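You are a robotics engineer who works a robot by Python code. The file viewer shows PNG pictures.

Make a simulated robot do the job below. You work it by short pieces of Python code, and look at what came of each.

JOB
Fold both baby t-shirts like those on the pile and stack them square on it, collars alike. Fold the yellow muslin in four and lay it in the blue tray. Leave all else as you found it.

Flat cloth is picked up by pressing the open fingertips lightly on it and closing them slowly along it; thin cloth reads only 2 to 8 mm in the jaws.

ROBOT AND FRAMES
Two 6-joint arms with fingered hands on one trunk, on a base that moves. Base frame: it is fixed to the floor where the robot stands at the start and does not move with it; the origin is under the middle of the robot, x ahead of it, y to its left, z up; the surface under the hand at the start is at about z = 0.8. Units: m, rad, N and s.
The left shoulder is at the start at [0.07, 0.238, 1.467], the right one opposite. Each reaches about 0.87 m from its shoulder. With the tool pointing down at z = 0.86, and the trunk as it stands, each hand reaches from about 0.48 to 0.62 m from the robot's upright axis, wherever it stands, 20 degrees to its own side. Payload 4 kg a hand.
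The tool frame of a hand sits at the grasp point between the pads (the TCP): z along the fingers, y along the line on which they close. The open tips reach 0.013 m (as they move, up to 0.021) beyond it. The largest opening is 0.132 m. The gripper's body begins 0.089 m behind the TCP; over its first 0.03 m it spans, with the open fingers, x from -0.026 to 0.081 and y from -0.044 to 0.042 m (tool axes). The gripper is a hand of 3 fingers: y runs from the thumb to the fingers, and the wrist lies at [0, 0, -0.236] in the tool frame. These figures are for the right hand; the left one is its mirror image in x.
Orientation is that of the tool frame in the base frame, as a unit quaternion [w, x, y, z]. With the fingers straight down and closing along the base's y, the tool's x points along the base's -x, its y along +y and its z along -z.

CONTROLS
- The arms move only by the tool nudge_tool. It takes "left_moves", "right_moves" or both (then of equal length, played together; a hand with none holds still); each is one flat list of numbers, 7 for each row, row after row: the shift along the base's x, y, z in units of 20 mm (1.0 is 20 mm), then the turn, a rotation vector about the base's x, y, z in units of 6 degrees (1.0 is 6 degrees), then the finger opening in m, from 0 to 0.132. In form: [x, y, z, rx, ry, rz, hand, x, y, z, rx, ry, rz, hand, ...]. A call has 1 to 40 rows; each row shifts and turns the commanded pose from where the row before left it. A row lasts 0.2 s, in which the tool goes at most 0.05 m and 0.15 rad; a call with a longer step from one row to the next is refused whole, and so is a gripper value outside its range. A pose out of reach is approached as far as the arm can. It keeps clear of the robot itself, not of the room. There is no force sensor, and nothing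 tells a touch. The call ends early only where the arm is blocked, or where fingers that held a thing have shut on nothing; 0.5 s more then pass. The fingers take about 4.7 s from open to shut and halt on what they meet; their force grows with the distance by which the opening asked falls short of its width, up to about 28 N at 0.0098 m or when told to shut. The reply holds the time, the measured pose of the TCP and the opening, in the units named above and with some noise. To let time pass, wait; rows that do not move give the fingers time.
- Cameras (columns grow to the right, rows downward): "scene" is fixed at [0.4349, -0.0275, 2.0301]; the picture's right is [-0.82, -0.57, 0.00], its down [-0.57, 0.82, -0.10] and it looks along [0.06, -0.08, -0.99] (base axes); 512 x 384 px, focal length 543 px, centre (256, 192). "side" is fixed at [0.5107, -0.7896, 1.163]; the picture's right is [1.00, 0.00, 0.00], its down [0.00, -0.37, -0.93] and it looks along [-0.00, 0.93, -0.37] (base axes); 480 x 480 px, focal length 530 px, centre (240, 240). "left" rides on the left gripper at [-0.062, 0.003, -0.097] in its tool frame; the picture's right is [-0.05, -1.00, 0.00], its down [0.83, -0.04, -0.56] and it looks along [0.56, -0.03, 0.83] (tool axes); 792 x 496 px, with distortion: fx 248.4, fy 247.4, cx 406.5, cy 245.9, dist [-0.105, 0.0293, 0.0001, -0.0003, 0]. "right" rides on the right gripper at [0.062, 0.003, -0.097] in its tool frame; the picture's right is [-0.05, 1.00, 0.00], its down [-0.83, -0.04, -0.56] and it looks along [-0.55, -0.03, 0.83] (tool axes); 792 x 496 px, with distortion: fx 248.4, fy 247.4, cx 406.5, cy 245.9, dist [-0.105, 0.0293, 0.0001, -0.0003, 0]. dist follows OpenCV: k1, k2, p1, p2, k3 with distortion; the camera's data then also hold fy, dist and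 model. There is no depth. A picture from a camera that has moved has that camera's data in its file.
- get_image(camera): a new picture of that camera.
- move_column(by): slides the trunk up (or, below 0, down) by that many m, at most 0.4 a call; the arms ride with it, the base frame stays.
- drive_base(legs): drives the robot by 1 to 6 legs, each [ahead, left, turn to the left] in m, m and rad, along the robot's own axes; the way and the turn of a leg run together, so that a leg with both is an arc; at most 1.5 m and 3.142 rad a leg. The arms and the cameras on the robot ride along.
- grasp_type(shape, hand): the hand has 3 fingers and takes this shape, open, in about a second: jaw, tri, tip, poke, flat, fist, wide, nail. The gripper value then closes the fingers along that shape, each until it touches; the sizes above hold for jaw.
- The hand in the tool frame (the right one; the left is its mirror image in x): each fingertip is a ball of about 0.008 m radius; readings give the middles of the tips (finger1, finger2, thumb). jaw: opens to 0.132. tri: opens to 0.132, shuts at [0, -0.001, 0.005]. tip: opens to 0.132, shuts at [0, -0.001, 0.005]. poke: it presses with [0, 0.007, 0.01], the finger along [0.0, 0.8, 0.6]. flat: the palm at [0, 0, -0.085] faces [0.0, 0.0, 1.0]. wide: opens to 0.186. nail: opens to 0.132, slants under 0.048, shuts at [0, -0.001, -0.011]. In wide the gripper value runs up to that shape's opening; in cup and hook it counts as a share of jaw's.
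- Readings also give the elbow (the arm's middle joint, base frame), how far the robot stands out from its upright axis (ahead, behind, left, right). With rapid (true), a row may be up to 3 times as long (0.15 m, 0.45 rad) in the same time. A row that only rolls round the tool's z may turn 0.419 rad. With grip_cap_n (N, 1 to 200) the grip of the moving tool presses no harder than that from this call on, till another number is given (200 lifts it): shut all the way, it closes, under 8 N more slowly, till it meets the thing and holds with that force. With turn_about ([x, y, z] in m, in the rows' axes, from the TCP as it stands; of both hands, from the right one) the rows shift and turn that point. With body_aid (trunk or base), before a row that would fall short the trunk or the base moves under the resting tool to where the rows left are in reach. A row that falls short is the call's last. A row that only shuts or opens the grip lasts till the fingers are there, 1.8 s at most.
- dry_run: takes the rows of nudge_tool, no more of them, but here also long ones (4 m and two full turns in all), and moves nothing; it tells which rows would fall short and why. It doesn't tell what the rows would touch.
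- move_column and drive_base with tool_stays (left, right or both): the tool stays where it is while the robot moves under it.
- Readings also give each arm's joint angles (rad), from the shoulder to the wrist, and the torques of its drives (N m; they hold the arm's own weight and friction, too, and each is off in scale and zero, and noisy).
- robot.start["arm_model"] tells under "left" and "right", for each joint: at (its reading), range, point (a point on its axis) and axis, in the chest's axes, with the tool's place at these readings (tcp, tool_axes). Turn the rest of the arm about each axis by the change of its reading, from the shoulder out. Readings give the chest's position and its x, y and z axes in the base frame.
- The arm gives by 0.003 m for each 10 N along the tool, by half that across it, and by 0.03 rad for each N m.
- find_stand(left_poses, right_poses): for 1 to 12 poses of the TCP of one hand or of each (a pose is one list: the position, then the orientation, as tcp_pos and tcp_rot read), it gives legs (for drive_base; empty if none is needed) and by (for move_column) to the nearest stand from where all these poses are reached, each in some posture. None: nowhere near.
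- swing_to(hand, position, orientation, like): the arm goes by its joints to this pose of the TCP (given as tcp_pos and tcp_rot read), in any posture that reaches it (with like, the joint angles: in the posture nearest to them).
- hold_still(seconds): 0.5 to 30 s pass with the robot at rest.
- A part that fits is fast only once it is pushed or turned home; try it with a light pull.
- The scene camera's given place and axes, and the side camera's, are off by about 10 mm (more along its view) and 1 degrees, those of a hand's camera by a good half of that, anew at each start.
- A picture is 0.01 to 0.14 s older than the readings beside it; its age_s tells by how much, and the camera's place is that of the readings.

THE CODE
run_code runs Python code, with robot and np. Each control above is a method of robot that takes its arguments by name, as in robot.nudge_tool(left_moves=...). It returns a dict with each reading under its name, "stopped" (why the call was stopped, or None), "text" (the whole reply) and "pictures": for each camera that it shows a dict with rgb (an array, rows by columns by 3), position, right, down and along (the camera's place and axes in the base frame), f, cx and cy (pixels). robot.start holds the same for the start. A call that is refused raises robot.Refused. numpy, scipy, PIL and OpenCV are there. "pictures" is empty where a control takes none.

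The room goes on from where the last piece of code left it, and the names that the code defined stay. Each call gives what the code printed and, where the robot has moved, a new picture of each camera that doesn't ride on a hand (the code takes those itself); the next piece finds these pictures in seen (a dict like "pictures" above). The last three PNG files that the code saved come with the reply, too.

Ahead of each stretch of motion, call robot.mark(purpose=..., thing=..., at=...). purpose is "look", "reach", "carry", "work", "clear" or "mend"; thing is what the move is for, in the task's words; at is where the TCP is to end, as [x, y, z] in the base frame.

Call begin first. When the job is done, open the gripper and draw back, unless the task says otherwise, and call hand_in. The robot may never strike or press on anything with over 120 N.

Request:
begin()

```text
The code runs in /workdir/runs/start0.
time_s: 0.0
left_tcp_pos: [0.5239, 0.1694, 1.0468]
left_tcp_rot: [0.0, 0.0, 1.0, 0.0]
left_gripper_width: 0.1319
left_shape: jaw
left_fingertips: [[-0.0112, 0.0733, 0.0044], [0.0117, 0.0744, 0.0056], [0.0004, -0.0754, 0.0041]]
left_joint angles: [0.398, -0.195, 0.0, 1.574, -0.195, -1.97, 1.571]
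left_joint torques: [11.78, -3.4, -0.06, 4.21, -0.12, -0.04, 0.08]
left_elbow: [0.219, 0.175, 1.1879]
right_tcp_pos: [0.4303, -0.2715, 1.0243]
right_tcp_rot: [0.0, 0.0, 1.0, 0.0]
right_gripper_width: 0.1319
right_shape: jaw
right_fingertips: [[0.011, 0.0741, 0.0046], [-0.0119, 0.0739, 0.0046], [0.0, -0.0754, 0.0042]]
right_joint angles: [0.094, 0.14, 0.0, 1.923, 0.154, -2.011, -1.518]
right_joint torques: [8.4, 1.84, -0.7, 6.04, 0.02, -0.03, 0.1]
right_elbow: [0.13, -0.282, 1.154]
trunk travel left (down, up): [-0.912, 0.028]
robot x, y, heading: [-0.0005, 0.0039, -0.004]
stands out: [0.61, 0.24, 0.3, 0.36]
chest position: [0.0034, -0.0006, 1.4664]
chest axes: [[1.0, 0.0, -0.0023], [0.0, 1.0, 0.0004], [0.0023, -0.0004, 1.0]]
at 0 s; pictures: scene, side
```

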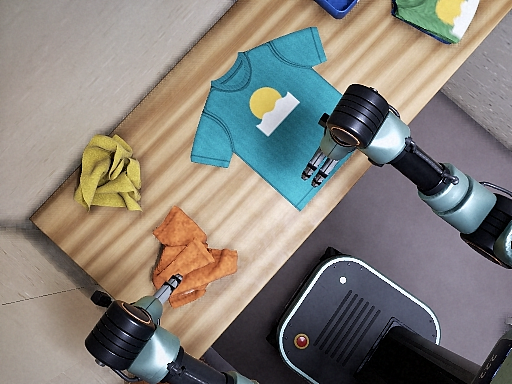

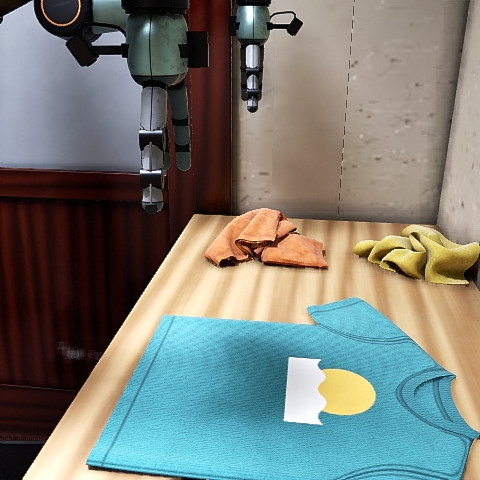

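```python
import numpy as np, cv2, json
from PIL import Image
print(robot.start.keys())
print({k:v for k,v in robot.start.items() if k not in ('pictures','text')})
P={}
for c in ['scene','side','left','right']:
    r=robot.get_image(camera=c)
    P[c]=r['pictures'][c]
    print(c,{k:v for k,v in P[c].items() if k!='rgb'})
def save(name,im,s=1):
    if s!=1: im=cv2.resize(im,None,fx=s,fy=s,interpolation=cv2.INTER_CUBIC)
    Image.fromarray(im).save(name)
save('scene.png',P['scene']['rgb'],3)
save('left.png',P['left']['rgb'],2)
save('right.png',P['right']['rgb'],2)
```

```text
dict_keys(['stopped', 'text', 'time_s', 'left_tcp_pos', 'left_tcp_rot', 'left_gripper_width', 'left_shape', 'left_fingertips', 'left_joint angles', 'left_joint torques', 'left_elbow', 'right_tcp_pos', 'right_tcp_rot', 'right_gripper_width', 'right_shape', 'right_fingertips', 'right_joint angles', 'right_joint torques', 'right_elbow', 'trunk travel left (down, up)', 'robot x, y, heading', 'stands out', 'chest position', 'chest axes', 'pictures', 'arm_model'])
{'stopped': None, 'time_s': 0.0, 'left_tcp_pos': [0.5239, 0.1694, 1.0468], 'left_tcp_rot': [0.0, 0.0, 1.0, 0.0], 'left_gripper_width': 0.1319, 'left_shape': 'jaw', 'left_fingertips': [[-0.0112, 0.0733, 0.0044], [0.0117, 0.0744, 0.0056], [0.0004, -0.0754, 0.0041]], 'left_joint angles': [0.398, -0.195, 0.0, 1.574, -0.195, -1.97, 1.571], 'left_joint torques': [11.78, -3.4, -0.06, 4.21, -0.12, -0.04, 0.08], 'left_elbow': [0.219, 0.175, 1.1879], 'right_tcp_pos': [0.4303, -0.2715, 1.0243], 'right_tcp_rot': [0.0, 0.0, 1.0, 0.0], 'right_gripper_width': 0.1319, 'right_shape': 'jaw', 'right_fingertips': [[0.011, 0.0741, 0.0046], [-0.0119, 0.0739, 0.0046], [0.0, -0.0754, 0.0042]], 'right_joint angles': [0.094, 0.14, 0.0, 1.923, 0.154, -2.011, -1.518], 'right_joint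 torques': [8.4, 1.84, -0.7, 6.04, 0.02, -0.03, 0.1], 'right_elbow': [0.13, -0.282, 1.154], 'trunk travel left (down, up)': [-0.912, 0.028], 'robot x, y, heading': [-0.0005, 0.0039, -0.004], 'stands out': [0.61, 0.24, 0.3, 0.36], 'chest position': [0.0034, -0.0006, 1.4664], 'chest axes': [[1.0, 0.0, -0.0023], [0.0, 1.0, 0.0004], [0.0023, -0.0004, 1.0]], 'arm_model': {'left': {'at': [0.39706, -0.19548, 0.0, 1.57499, -0.19565, -1.97048, 1.56992], 'range': [[-1.15192, 2.96706], [-0.40143, 2.56563], [0.0, 0.0], [0.03491, 2.51327], [-2.86234, 2.86234], [-2.00713, 2.00713], [-3.00197, 3.00197]], 'point': [[0.0666, 0.1685, 0.0005], [0.0666, 0.2383, 0.0005], [0.1033, 0.2195, -0.0864], [0.2164, 0.1759, -0.2775], [0.3208, 0.1702, -0.2649], [0.5181, 0.1704, -0.1806], [0.5183, 0.1703, -0.2356]], 'axis': [[0.0, -1.0, 0.0004], [0.9213, 0.0002, 0.3889], [0.0, 0.0, 0.0], [-0.0755, -0.9809, 0.1794], [-0.9196, -0.001, -0.3927], [0.0008, -1.0, 0.0005], [-0.004, 0.0005, 1.0]], 'slides': [False, False, False, False, False, False, False], 'tcp': [0.519, 0.1702, -0.417], 'tool_axes': [[-1.0, -0.0001, -0.004], [-0.0001, 1.0, -0.0005], [0.004, -0.0005, -1.0]]}, 'right': {'at': [0.0946, 0.13998, 0.0, 1.923, 0.15411, -2.01114, -1.51791], 'range': [[-1.15192, 2.96706], [-0.40143, 2.56563], [0.0, 0.0], [0.03491, 2.51327], [-2.86234, 2.86234], [-2.00713, 2.00713], [-3.00197, 3.00197]], 'point': [[0.0666, -0.1673, 0.0007], [0.0666, -0.2371, 0.0007], [0.0758, -0.2505, -0.0941], [0.1271, -0.2819, -0.3123], [0.231, -0.281, -0.2955], [0.4243, -0.2706, -0.2031], [0.4246, -0.2706, -0.2581]], 'axis': [[0.0, -1.0, 0.0004], [-0.9953, 0.0, -0.0968], [0.0, 0.0, 0.0], [-0.0135, -0.9902, 0.1392], [0.9012, 0.0483, 0.4308], [0.0531, -0.9986, 0.0007], [0.005, -0.0004, -1.0]], 'slides': [False, False, False, False, False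, False, False], 'tcp': [0.4255, -0.2707, -0.4394], 'tool_axes': [[-1.0, -0.0003, -0.005], [-0.0003, 1.0, -0.0004], [0.005, -0.0004, -1.0]]}}}
scene {'position': array([ 0.4349, -0.0275,  2.0301]), 'right': array([-0.8194, -0.5733,  0.    ]), 'down': array([-0.5704,  0.8153, -0.0999]), 'along': array([ 0.0573, -0.0819, -0.995 ]), 'f': 542.9, 'cx': 256.0, 'cy': 192.0, 'age_s': 0.083}
side {'position': array([ 0.5107, -0.7896,  1.163 ]), 'right': array([1.    , 0.0049, 0.    ]), 'down': array([ 0.0018, -0.3685, -0.9296]), 'along': array([-0.0045,  0.9296, -0.3685]), 'f': 530.1, 'cx': 240.0, 'cy': 240.0, 'age_s': 0.086}
left {'position': array([0.586 , 0.1718, 1.1454]), 'right': array([ 5.310e-02, -9.985e-01,  4.000e-04]), 'down': array([-0.8294, -0.0438,  0.557 ]), 'along': array([-0.5561, -0.0299, -0.8305]), 'f': 248.4, 'cx': 406.5, 'cy': 245.9, 'fy': 247.4, 'dist': array([-1.05e-01,  2.93e-02,  1.00e-04, -3.00e-04,  0.00e+00]), 'model': 'radial', 'age_s': 0.04}
right {'position': array([ 0.3684, -0.2686,  1.122 ]), 'right': array([ 5.050e-02,  9.988e-01, -3.000e-04]), 'down': array([ 0.8312, -0.0419,  0.5543]), 'along': array([ 0.5536, -0.0283, -0.8323]), 'f': 248.4, 'cx': 406.5, 'cy': 245.9, 'fy': 247.4, 'dist': array([-1.05e-01,  2.93e-02,  1.00e-04, -3.00e-04,  0.00e+00]), 'model': 'radial', 'age_s': 0.031}
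at 0 s; pictures: scene.png, left.png, right.png
```

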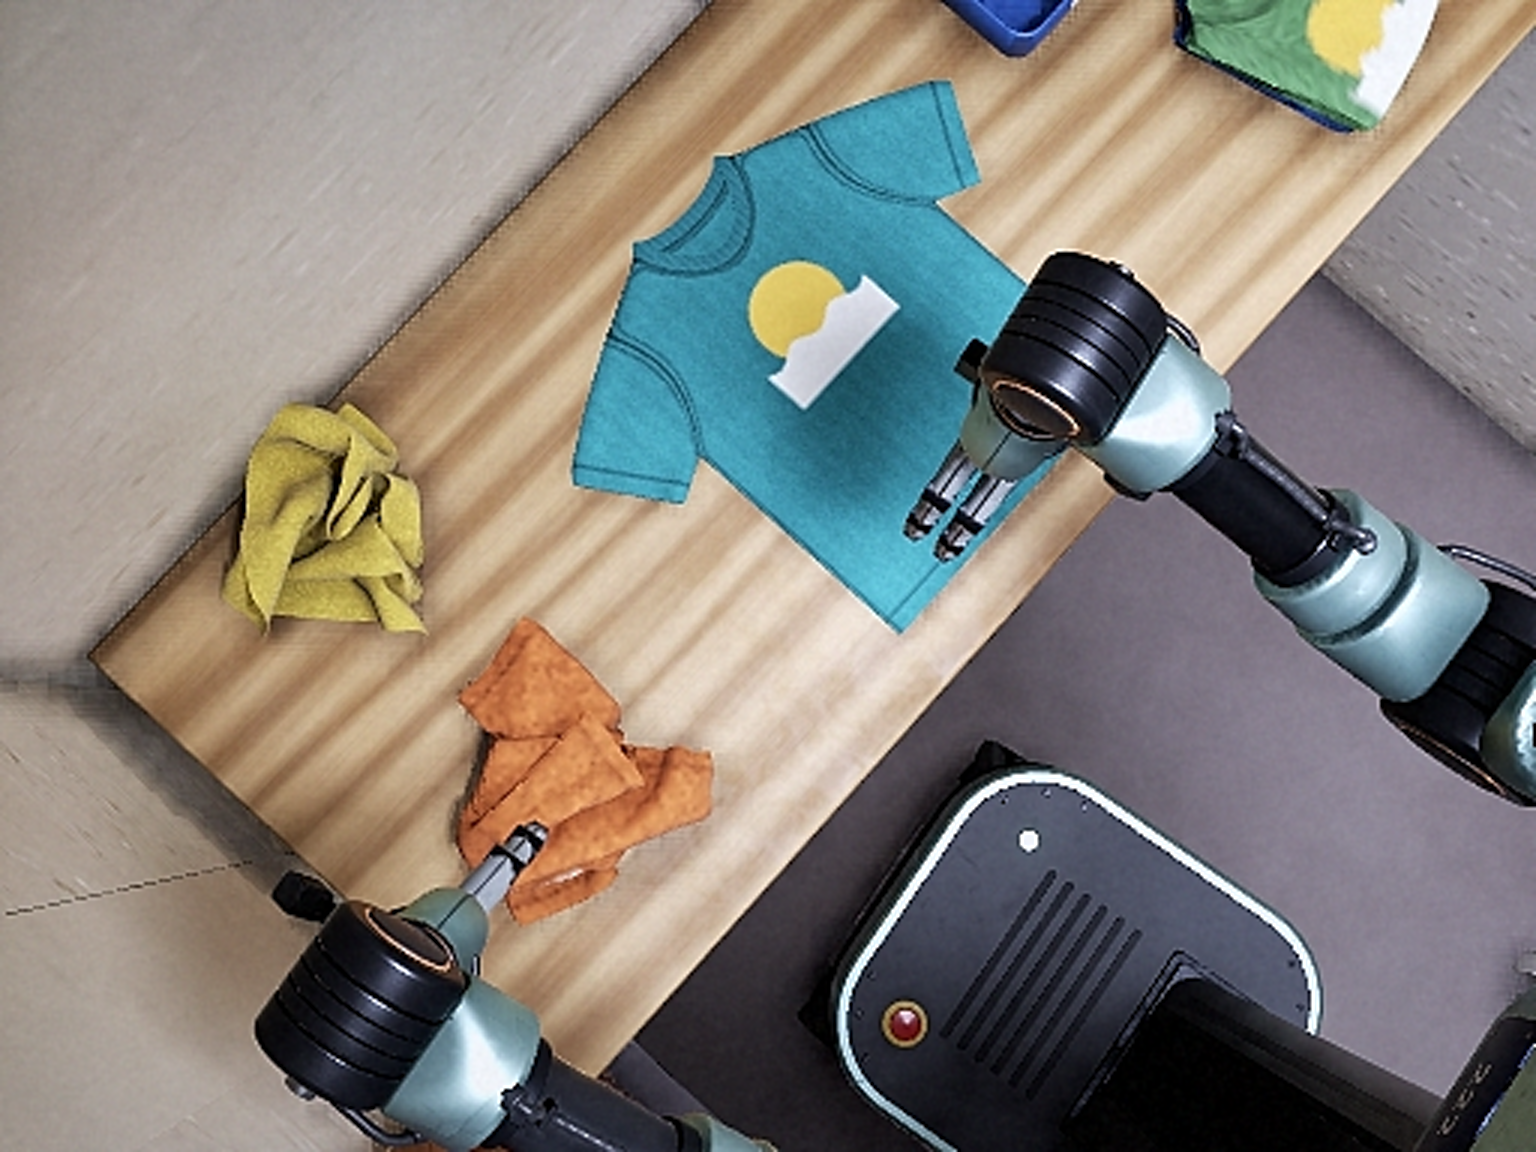

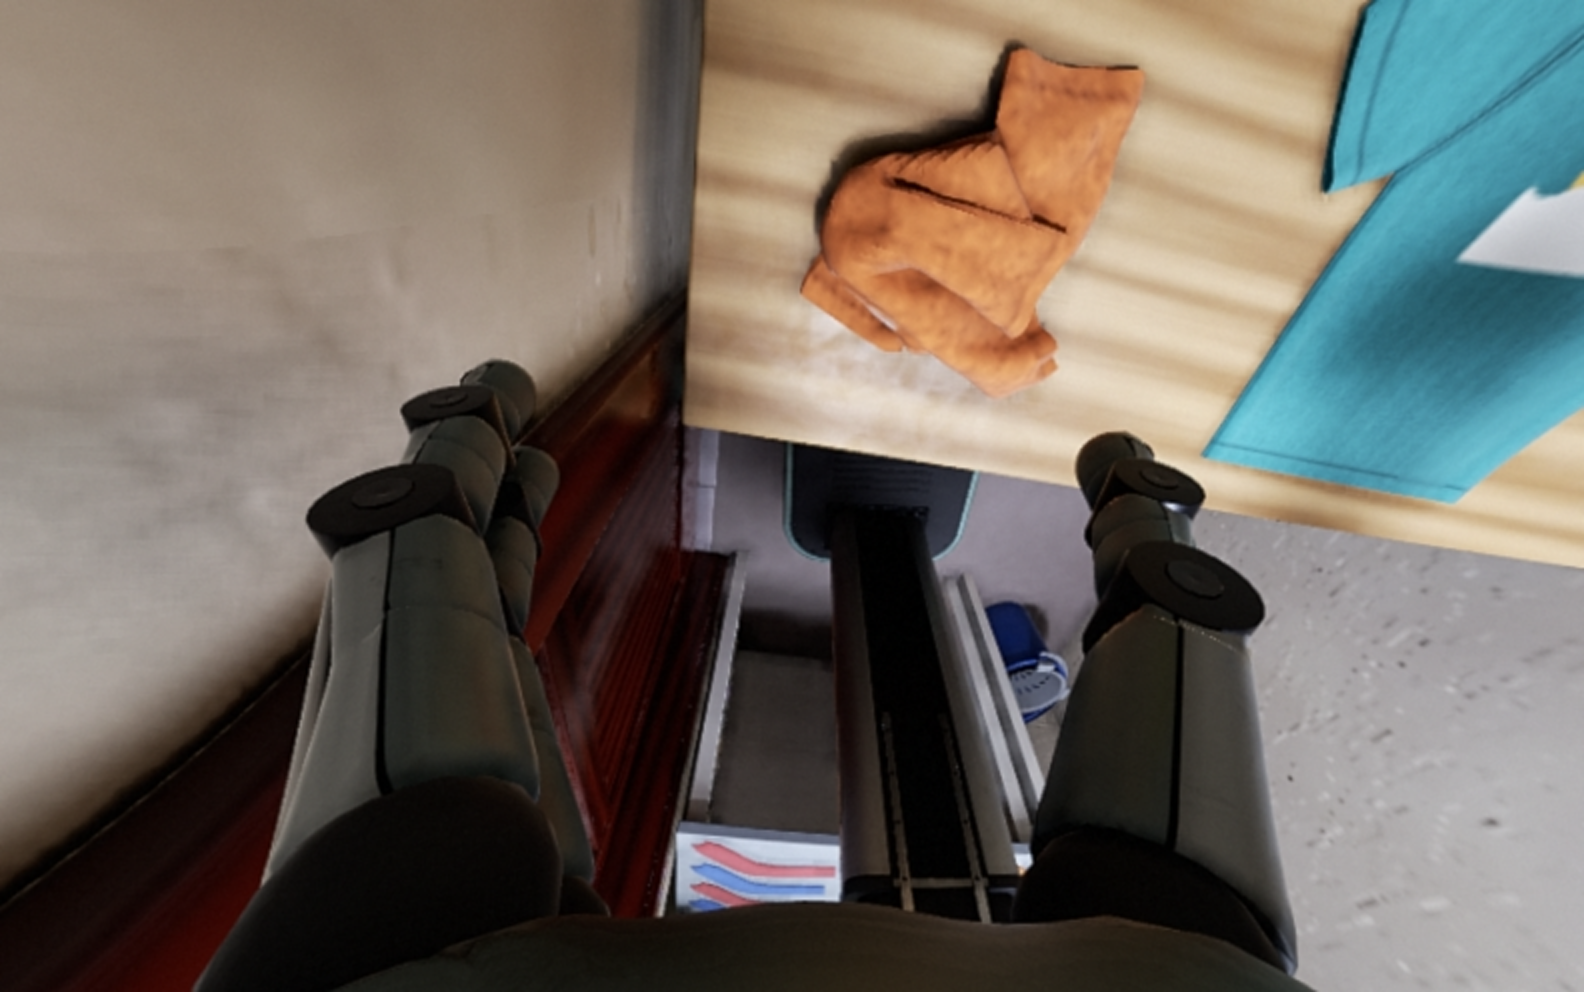

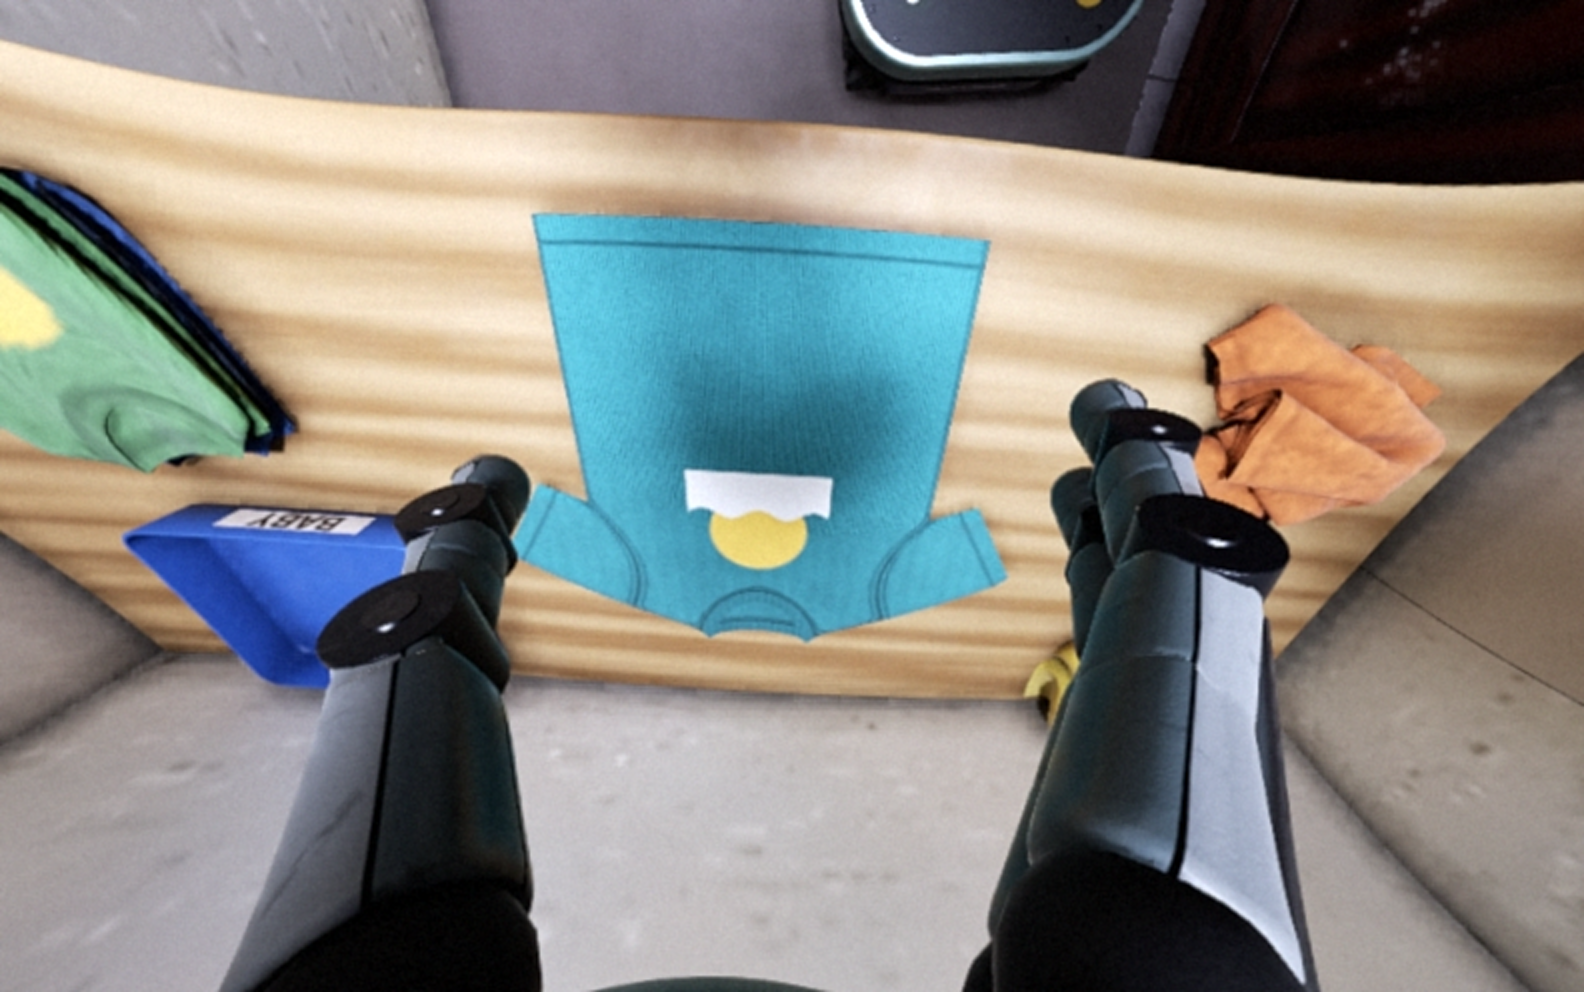

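```python
def project(p,X):
    X=np.asarray(X,float); d=X-p['position']
    x=d@p['right']; y=d@p['down']; z=d@p['along']
    u=x/z; v=y/z
    fy=p.get('fy',p['f'])
    ok=z>0.01
    if 'dist' in p:
        k1,k2,p1,p2,k3=p['dist']; r2=u*u+v*v
        ok=ok&(r2<6)
        s=1+k1*r2+k2*r2**2+k3*r2**3
        u,v=u*s+2*p1*u*v+p2*(r2+2*u*u), v*s+p1*(r2+2*v*v)+2*p2*u*v
    return np.stack([np.where(ok,p['f']*u+p['cx'],-1e4),np.where(ok,fy*v+p['cy'],-1e4)],-1)
def ray(p,uv):
    fy=p.get('fy',p['f'])
    a=(uv[0]-p['cx'])/p['f']; b=(uv[1]-p['cy'])/fy
    if 'dist' in p:
        K=np.array([[p['f'],0,p['cx']],[0,fy,p['cy']],[0,0,1]])
        a,b=cv2.undistortPointsIter(np.array([[uv]],float),K,np.array(p['dist']),None,None,(3,100,1e-9))[0,0]
    d=a*p['right']+b*p['down']+p['along']
    return d/np.linalg.norm(d)
def onplane(p,uv,z=0.8):
    d=ray(p,uv); return p['position']+d*(z-p['position'][2])/d[2]
def triang(pairs):
    A=np.zeros((3,3));b=np.zeros(3)
    for p,uv in pairs:
        d=ray(p,uv);M=np.eye(3)-np.outer(d,d);A+=M;b+=M@p['position']
    X=np.linalg.solve(A,b)
    res=[np.linalg.norm(np.cross(X-p['position'],ray(p,uv))) for p,uv in pairs]
    return X,res
def ortho(p,xr=(0.2,1.0),yr=(-1.1,0.5),z=0.8,res=0.001,grid=0.05,pts=None):
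    # picture: up = +x, left = +y
    xs=np.arange(xr[1],xr[0],-res); ys=np.arange(yr[1],yr[0],-res)
    Y,X=np.meshgrid(ys,xs)
    uv=project(p,np.stack([X,Y,np.full_like(X,z)],-1)).astype(np.float32)
    im=cv2.remap(p['rgb'],uv[...,0],uv[...,1],cv2.INTER_CUBIC)
    if grid:
        ov=im.copy()
        for x in np.arange(np.ceil(xr[0]/grid)*grid,xr[1],grid):
            r=int(round((xr[1]-x)/res)); cv2.line(ov,(0,r),(im.shape[1],r),(255,255,255),1)
        for y in np.arange(np.ceil(yr[0]/grid)*grid,yr[1],grid):
            c=int(round((yr[1]-y)/res)); cv2.line(ov,(c,0),(c,im.shape[0]),(255,255,255),1)
        im=cv2.addWeighted(im,0.75,ov,0.25,0)
        for x in np.arange(np.ceil(xr[0]/grid)*grid,xr[1],grid):
            r=int(round((xr[1]-x)/res)); cv2.putText(im,'%.2f'%x,(2,r-2),0,0.45,(255,0,0),1,cv2.LINE_AA)
        for y in np.arange(np.ceil(yr[0]/grid)*grid,yr[1],grid):
            c=int(round((yr[1]-y)/res)); cv2.putText(im,'%.2f'%y,(c-18,12),0,0.4,(255,0,0),1,cv2.LINE_AA)
    if pts is not None:
        for q in pts: cv2.circle(im,(int((yr[1]-q[1])/res),int((xr[1]-q[0])/res)),4,(255,0,255),1,cv2.LINE_AA)
    return im
save('o_scene.png',ortho(P['scene']))
save('o_right.png',ortho(P['right']))
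save('side.png',P['side']['rgb'],2)
```

```text
at 0 s; pictures: o_scene.png, o_right.png, side.png
```

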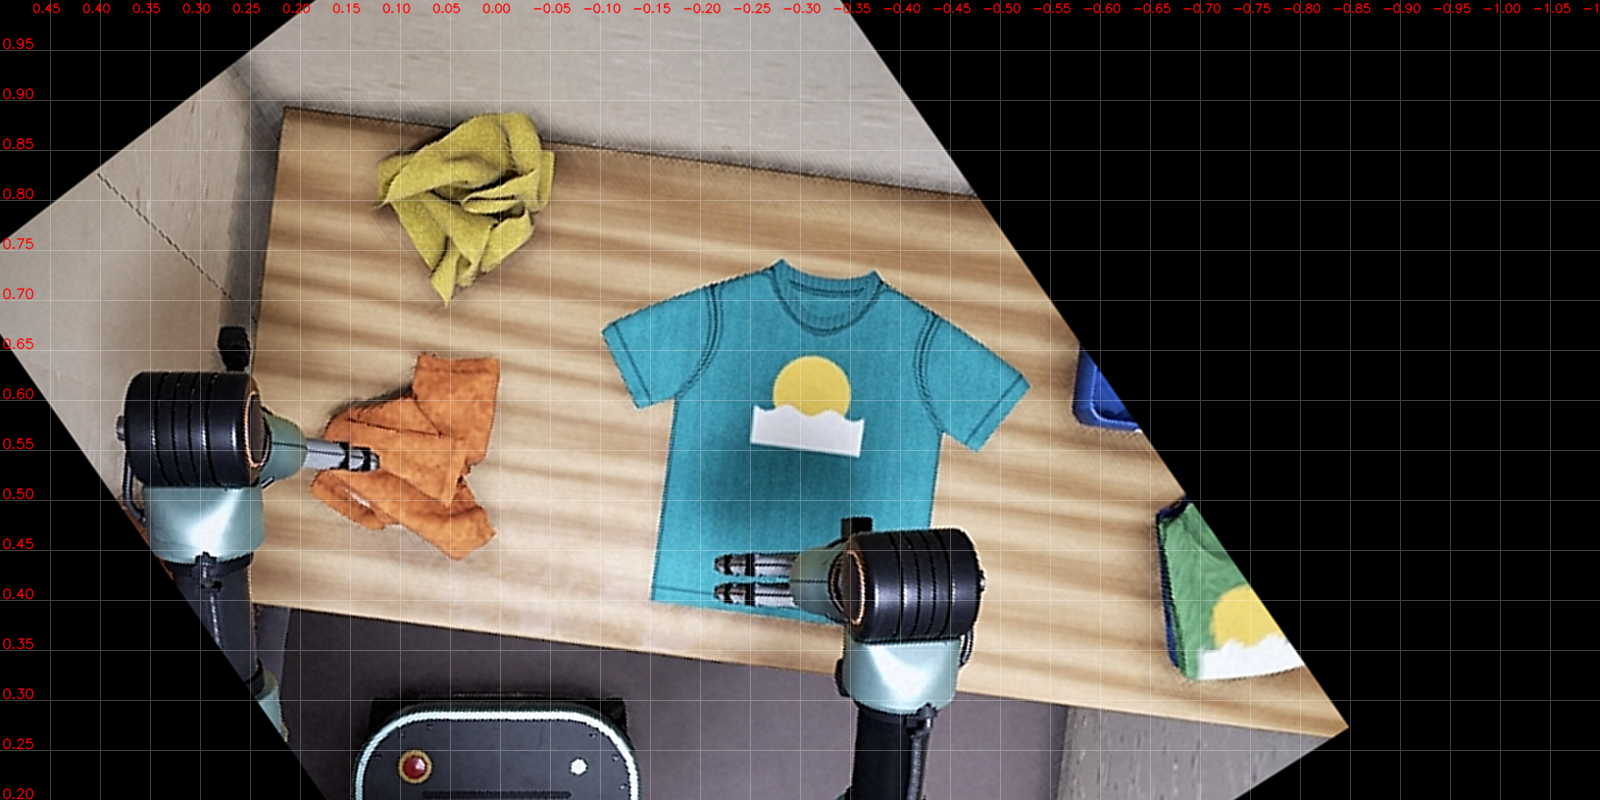

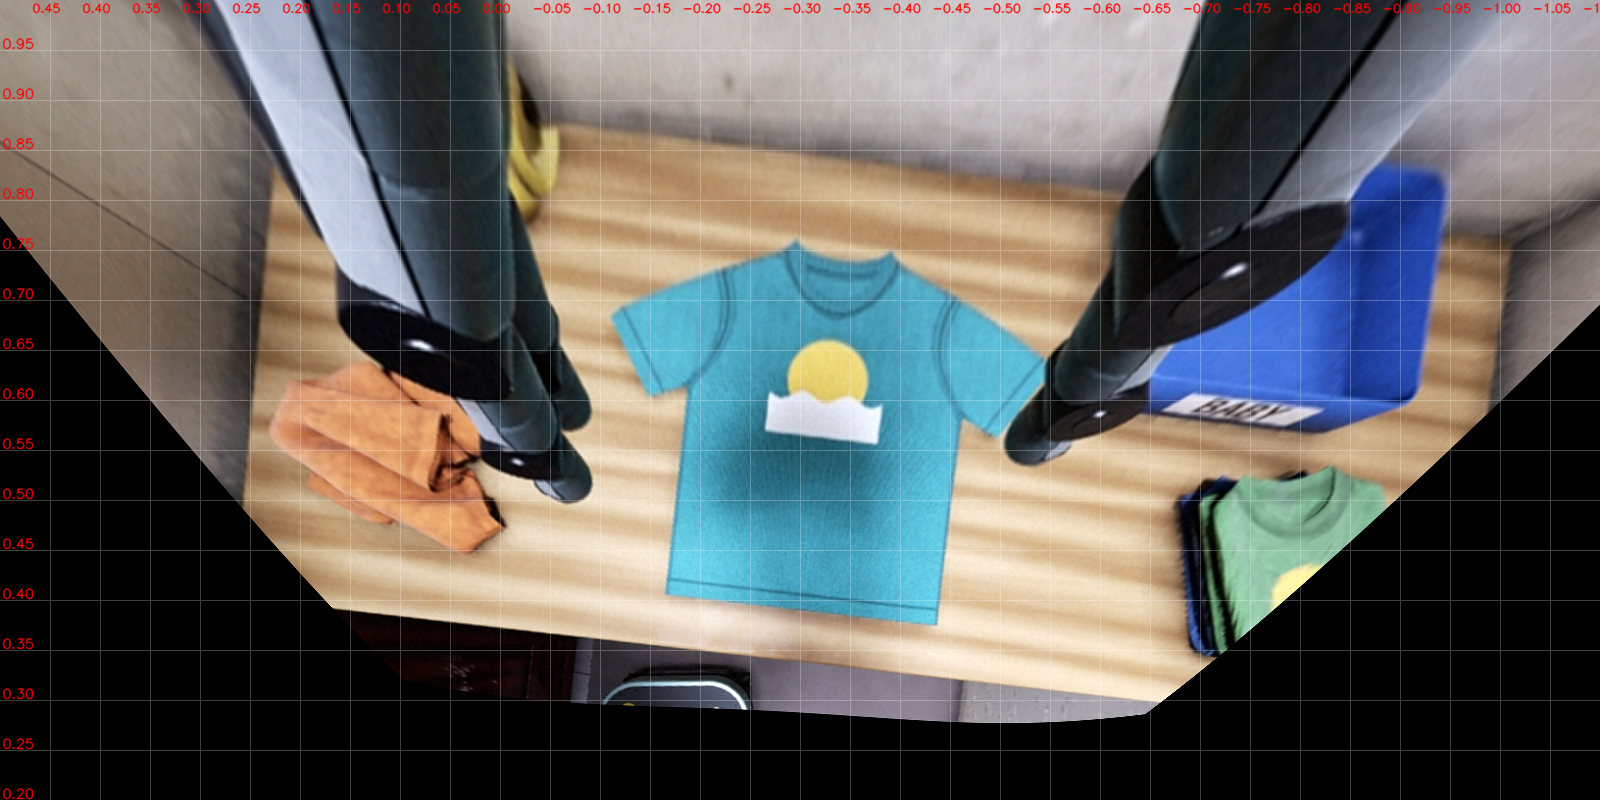

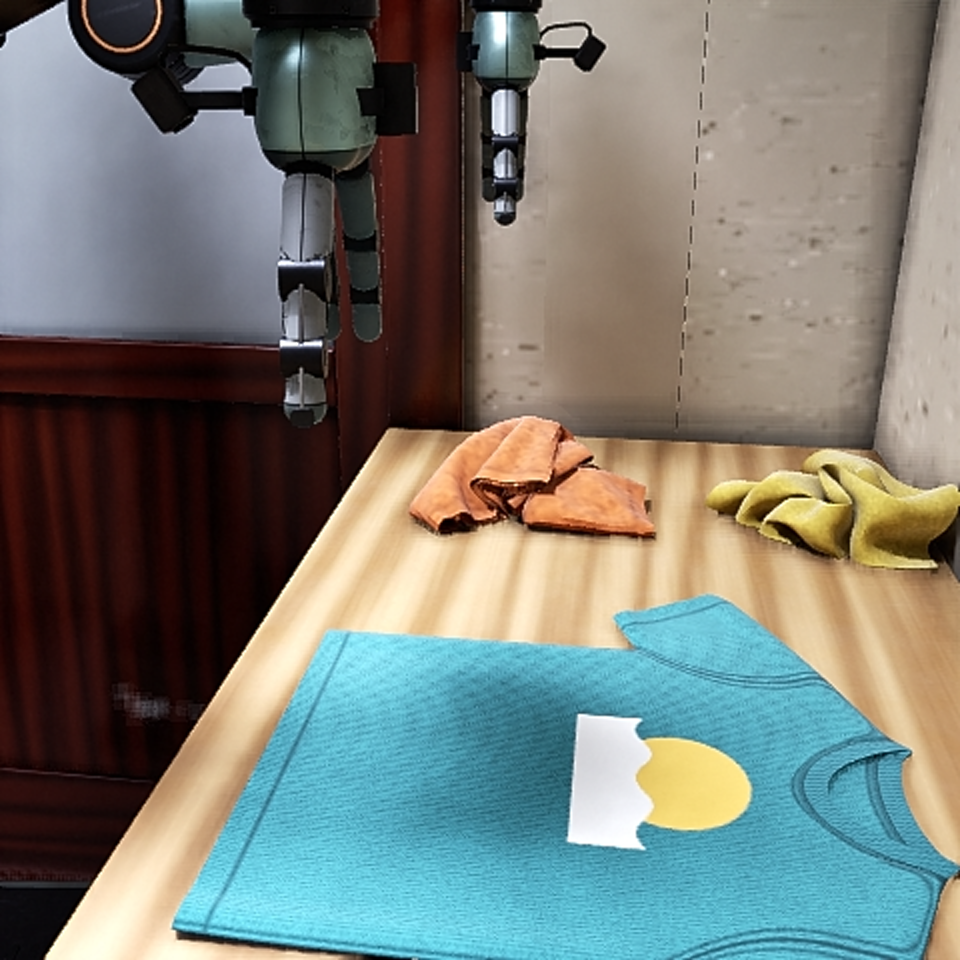

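```python
import time
def grab(c,n=4):
    ims=[];pp=[]
    for i in range(n):
        r=robot.get_image(camera=c); p=r['pictures'][c]; ims.append(p['rgb'].astype(np.float32)); pp.append(p)
    p=dict(pp[-1]); p['rgb']=np.clip(np.mean(ims,0),0,255).astype(np.uint8)
    for k in ['position','right','down','along']: p[k]=np.mean([q[k] for q in pp],0)
    p['cam']=c
    return p
P0={c:grab(c) for c in ['scene','side','left','right']}
def crop(p,u0,v0,u1,v1,s=6,step=10):
    im=p['rgb'] if isinstance(p,dict) else p
    M=np.array([[s,0,-u0*s],[0,s,-v0*s]],float)
    out=cv2.warpAffine(im,M,(int((u1-u0)*s),int((v1-v0)*s)),flags=cv2.INTER_CUBIC)
    for u in range(int(np.ceil(u0/step)*step),int(u1),step):
        cv2.line(out,(int((u-u0)*s),0),(int((u-u0)*s),8),(255,0,0),1); cv2.putText(out,str(u),(int((u-u0)*s)-12,20),0,0.4,(255,0,0),1,cv2.LINE_AA)
    for v in range(int(np.ceil(v0/step)*step),int(v1),step):
        cv2.line(out,(0,int((v-v0)*s)),(8,int((v-v0)*s)),(255,0,0),1); cv2.putText(out,str(v),(10,int((v-v0)*s)+4),0,0.4,(255,0,0),1,cv2.LINE_AA)
    return out
save('a.png',crop(P0['scene'],180,0,500,220,5,20))
save('b.png',crop(P0['right'],0,60,540,360,3,20))
save('c.png',crop(P0['side'],0,0,480,480,3,20))
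```

```text
at 0 s; pictures: a.png, b.png, c.png
```

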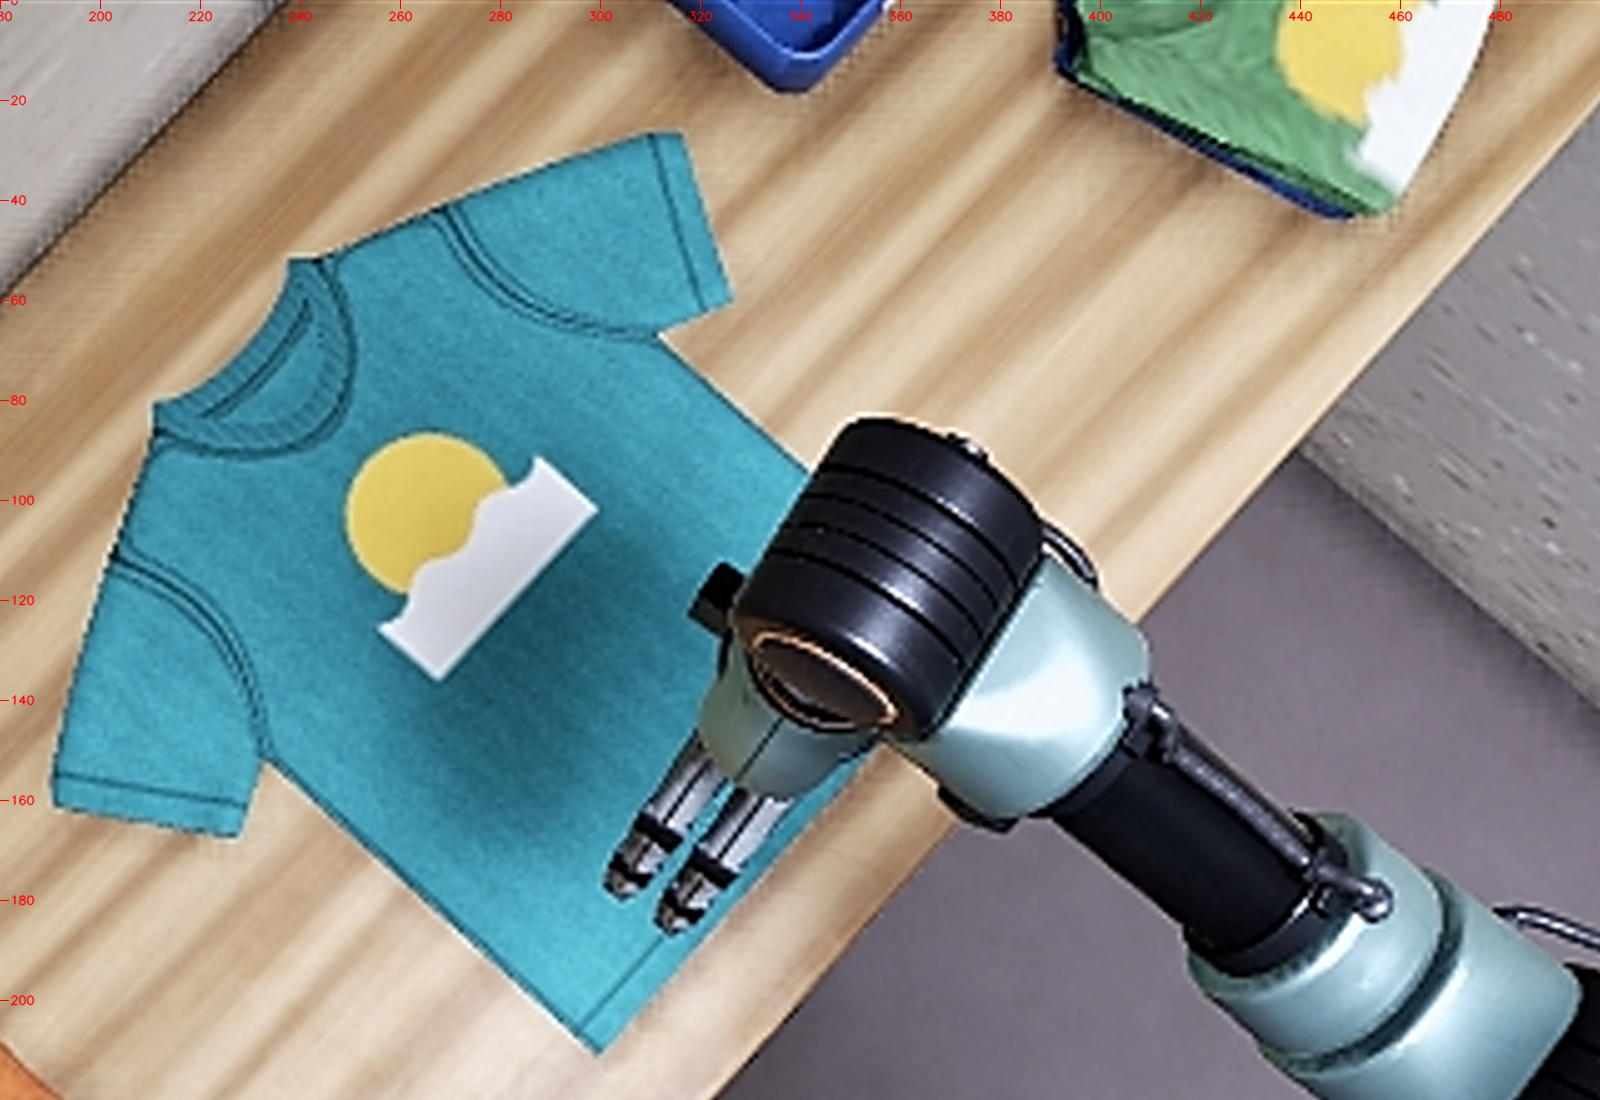

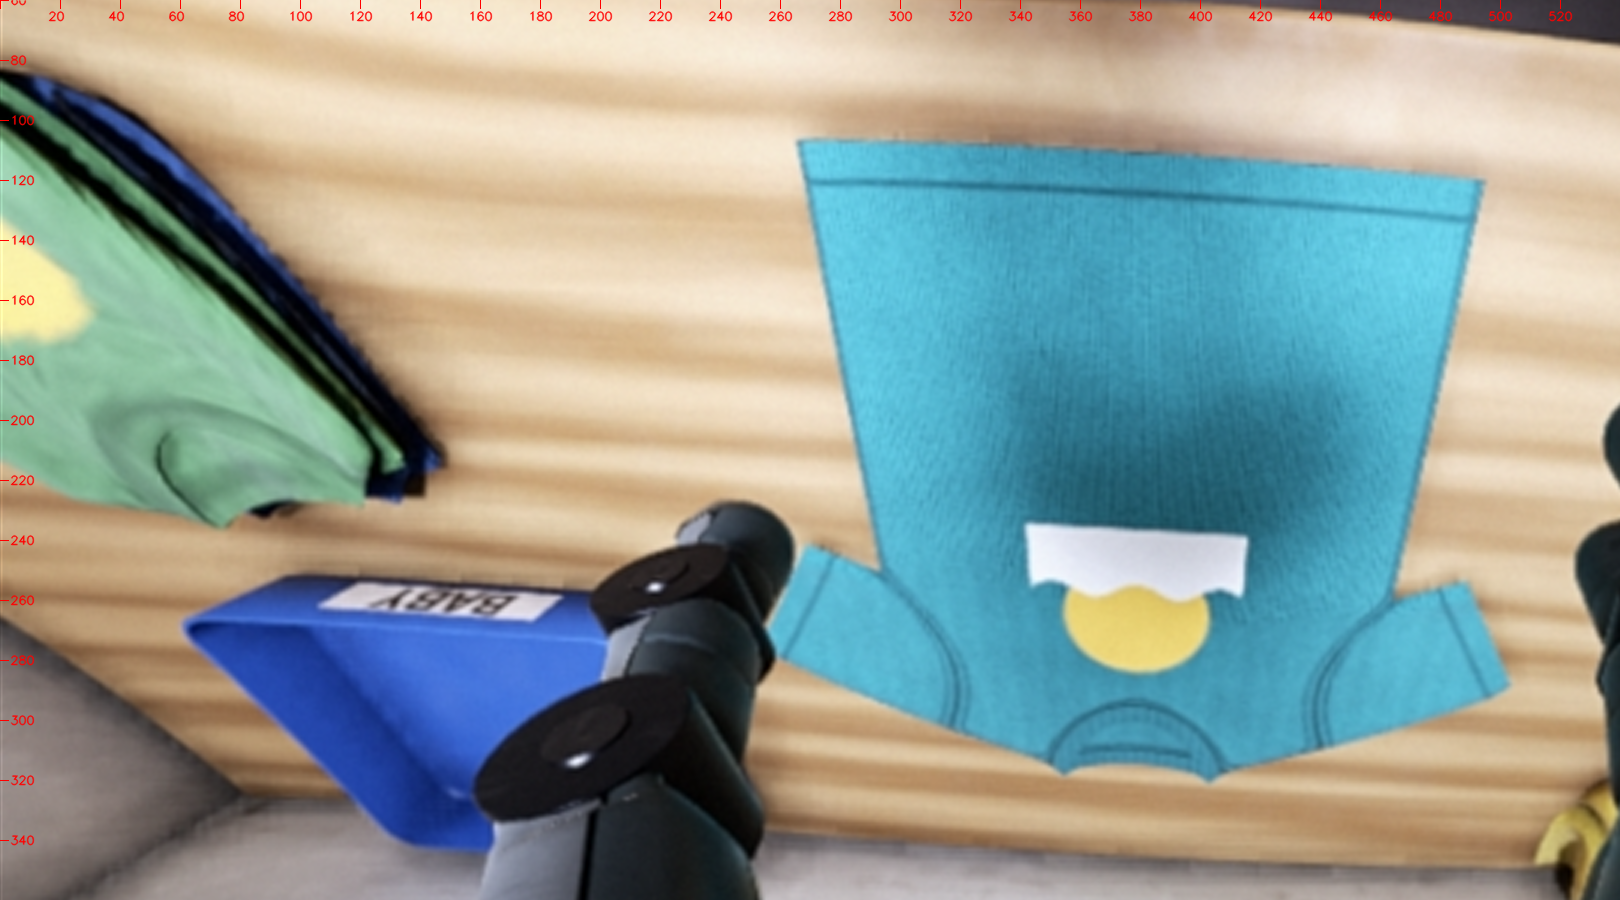

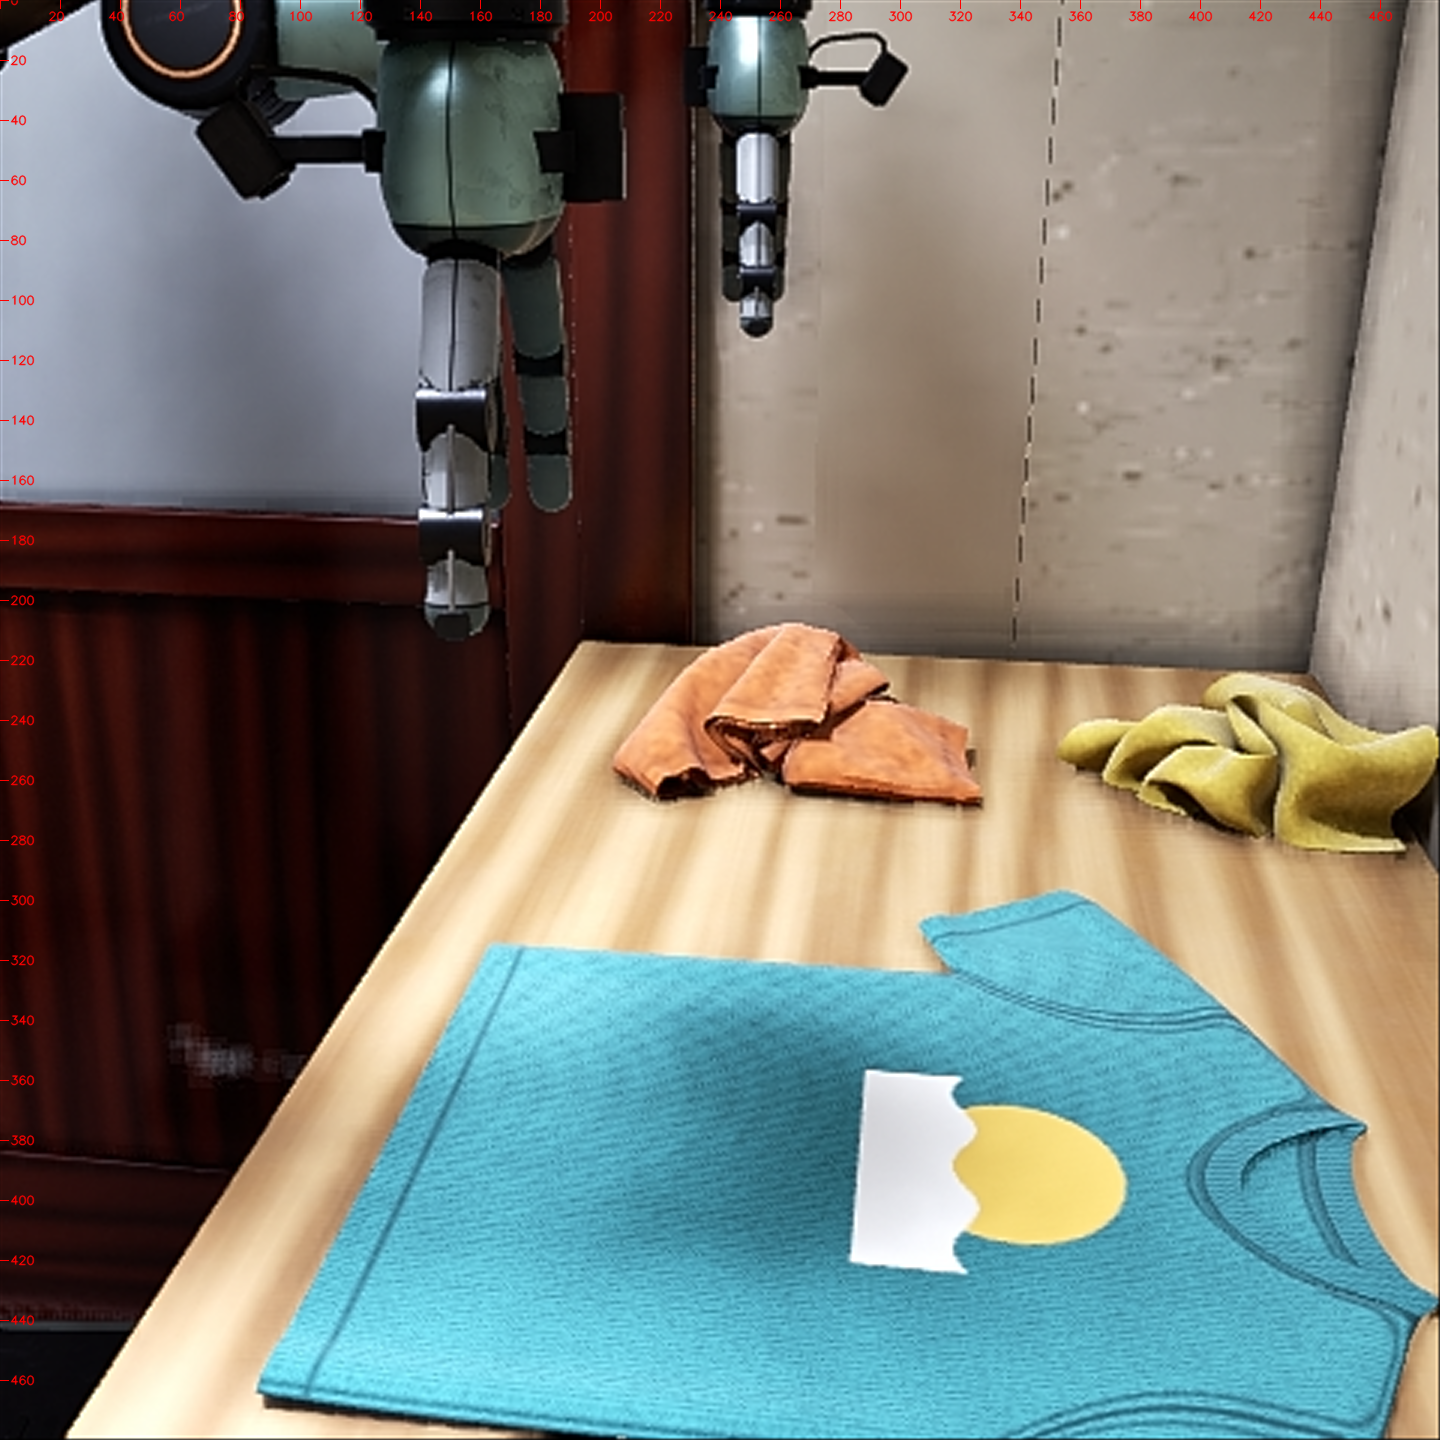

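```python
from scipy.spatial.transform import Rotation as Rot
def qR(q): return Rot.from_quat([q[1],q[2],q[3],q[0]]).as_matrix()
def Rq(R):
    x,y,z,w=Rot.from_matrix(R).as_quat(); return [w,x,y,z]
S=robot.start
tips={}
for h in ['left','right']:
    R=qR(S[h+'_tcp_rot']); tips[h]=np.array(S[h+'_tcp_pos'])+np.array([[0.012*(1 if h=='right' else -1),0.074,0.005],[-0.012*(1 if h=='right' else -1),0.074,0.005],[0,-0.075,0.004]])@R.T
for c in P0:
    print(c,[np.round(project(P0[c],tips[h]),1).tolist() for h in tips])
save('a.png',crop(P0['left'],200,0,792,300,3,20))
save('b.png',crop(P0['right'],480,120,792,380,5,20))
save('c.png',crop(P0['scene'],20,120,260,380,5,20))
```

```text
scene [[[122.3, 339.1], [133.2, 347.0], [176.7, 273.8]], [[315.2, 177.0], [304.6, 169.7], [354.3, 109.5]]]
side [[[256.0, 98.6], [243.3, 98.6], [250.7, 109.0]], [[161.4, 165.6], [182.5, 165.6], [150.8, 204.9]]]
left [[[248.6, 205.0], [261.7, 247.1], [551.7, 241.5]], [[815.6, 342.3], [860.9, 327.7], [-10000.0, -10000.0]]]
right [[[-10000.0, -10000.0], [-10000.0, -10000.0], [-10000.0, -10000.0]], [[563.9, 206.6], [550.7, 248.8], [258.8, 242.6]]]
at 0 s; pictures: a.png, b.png, c.png
```

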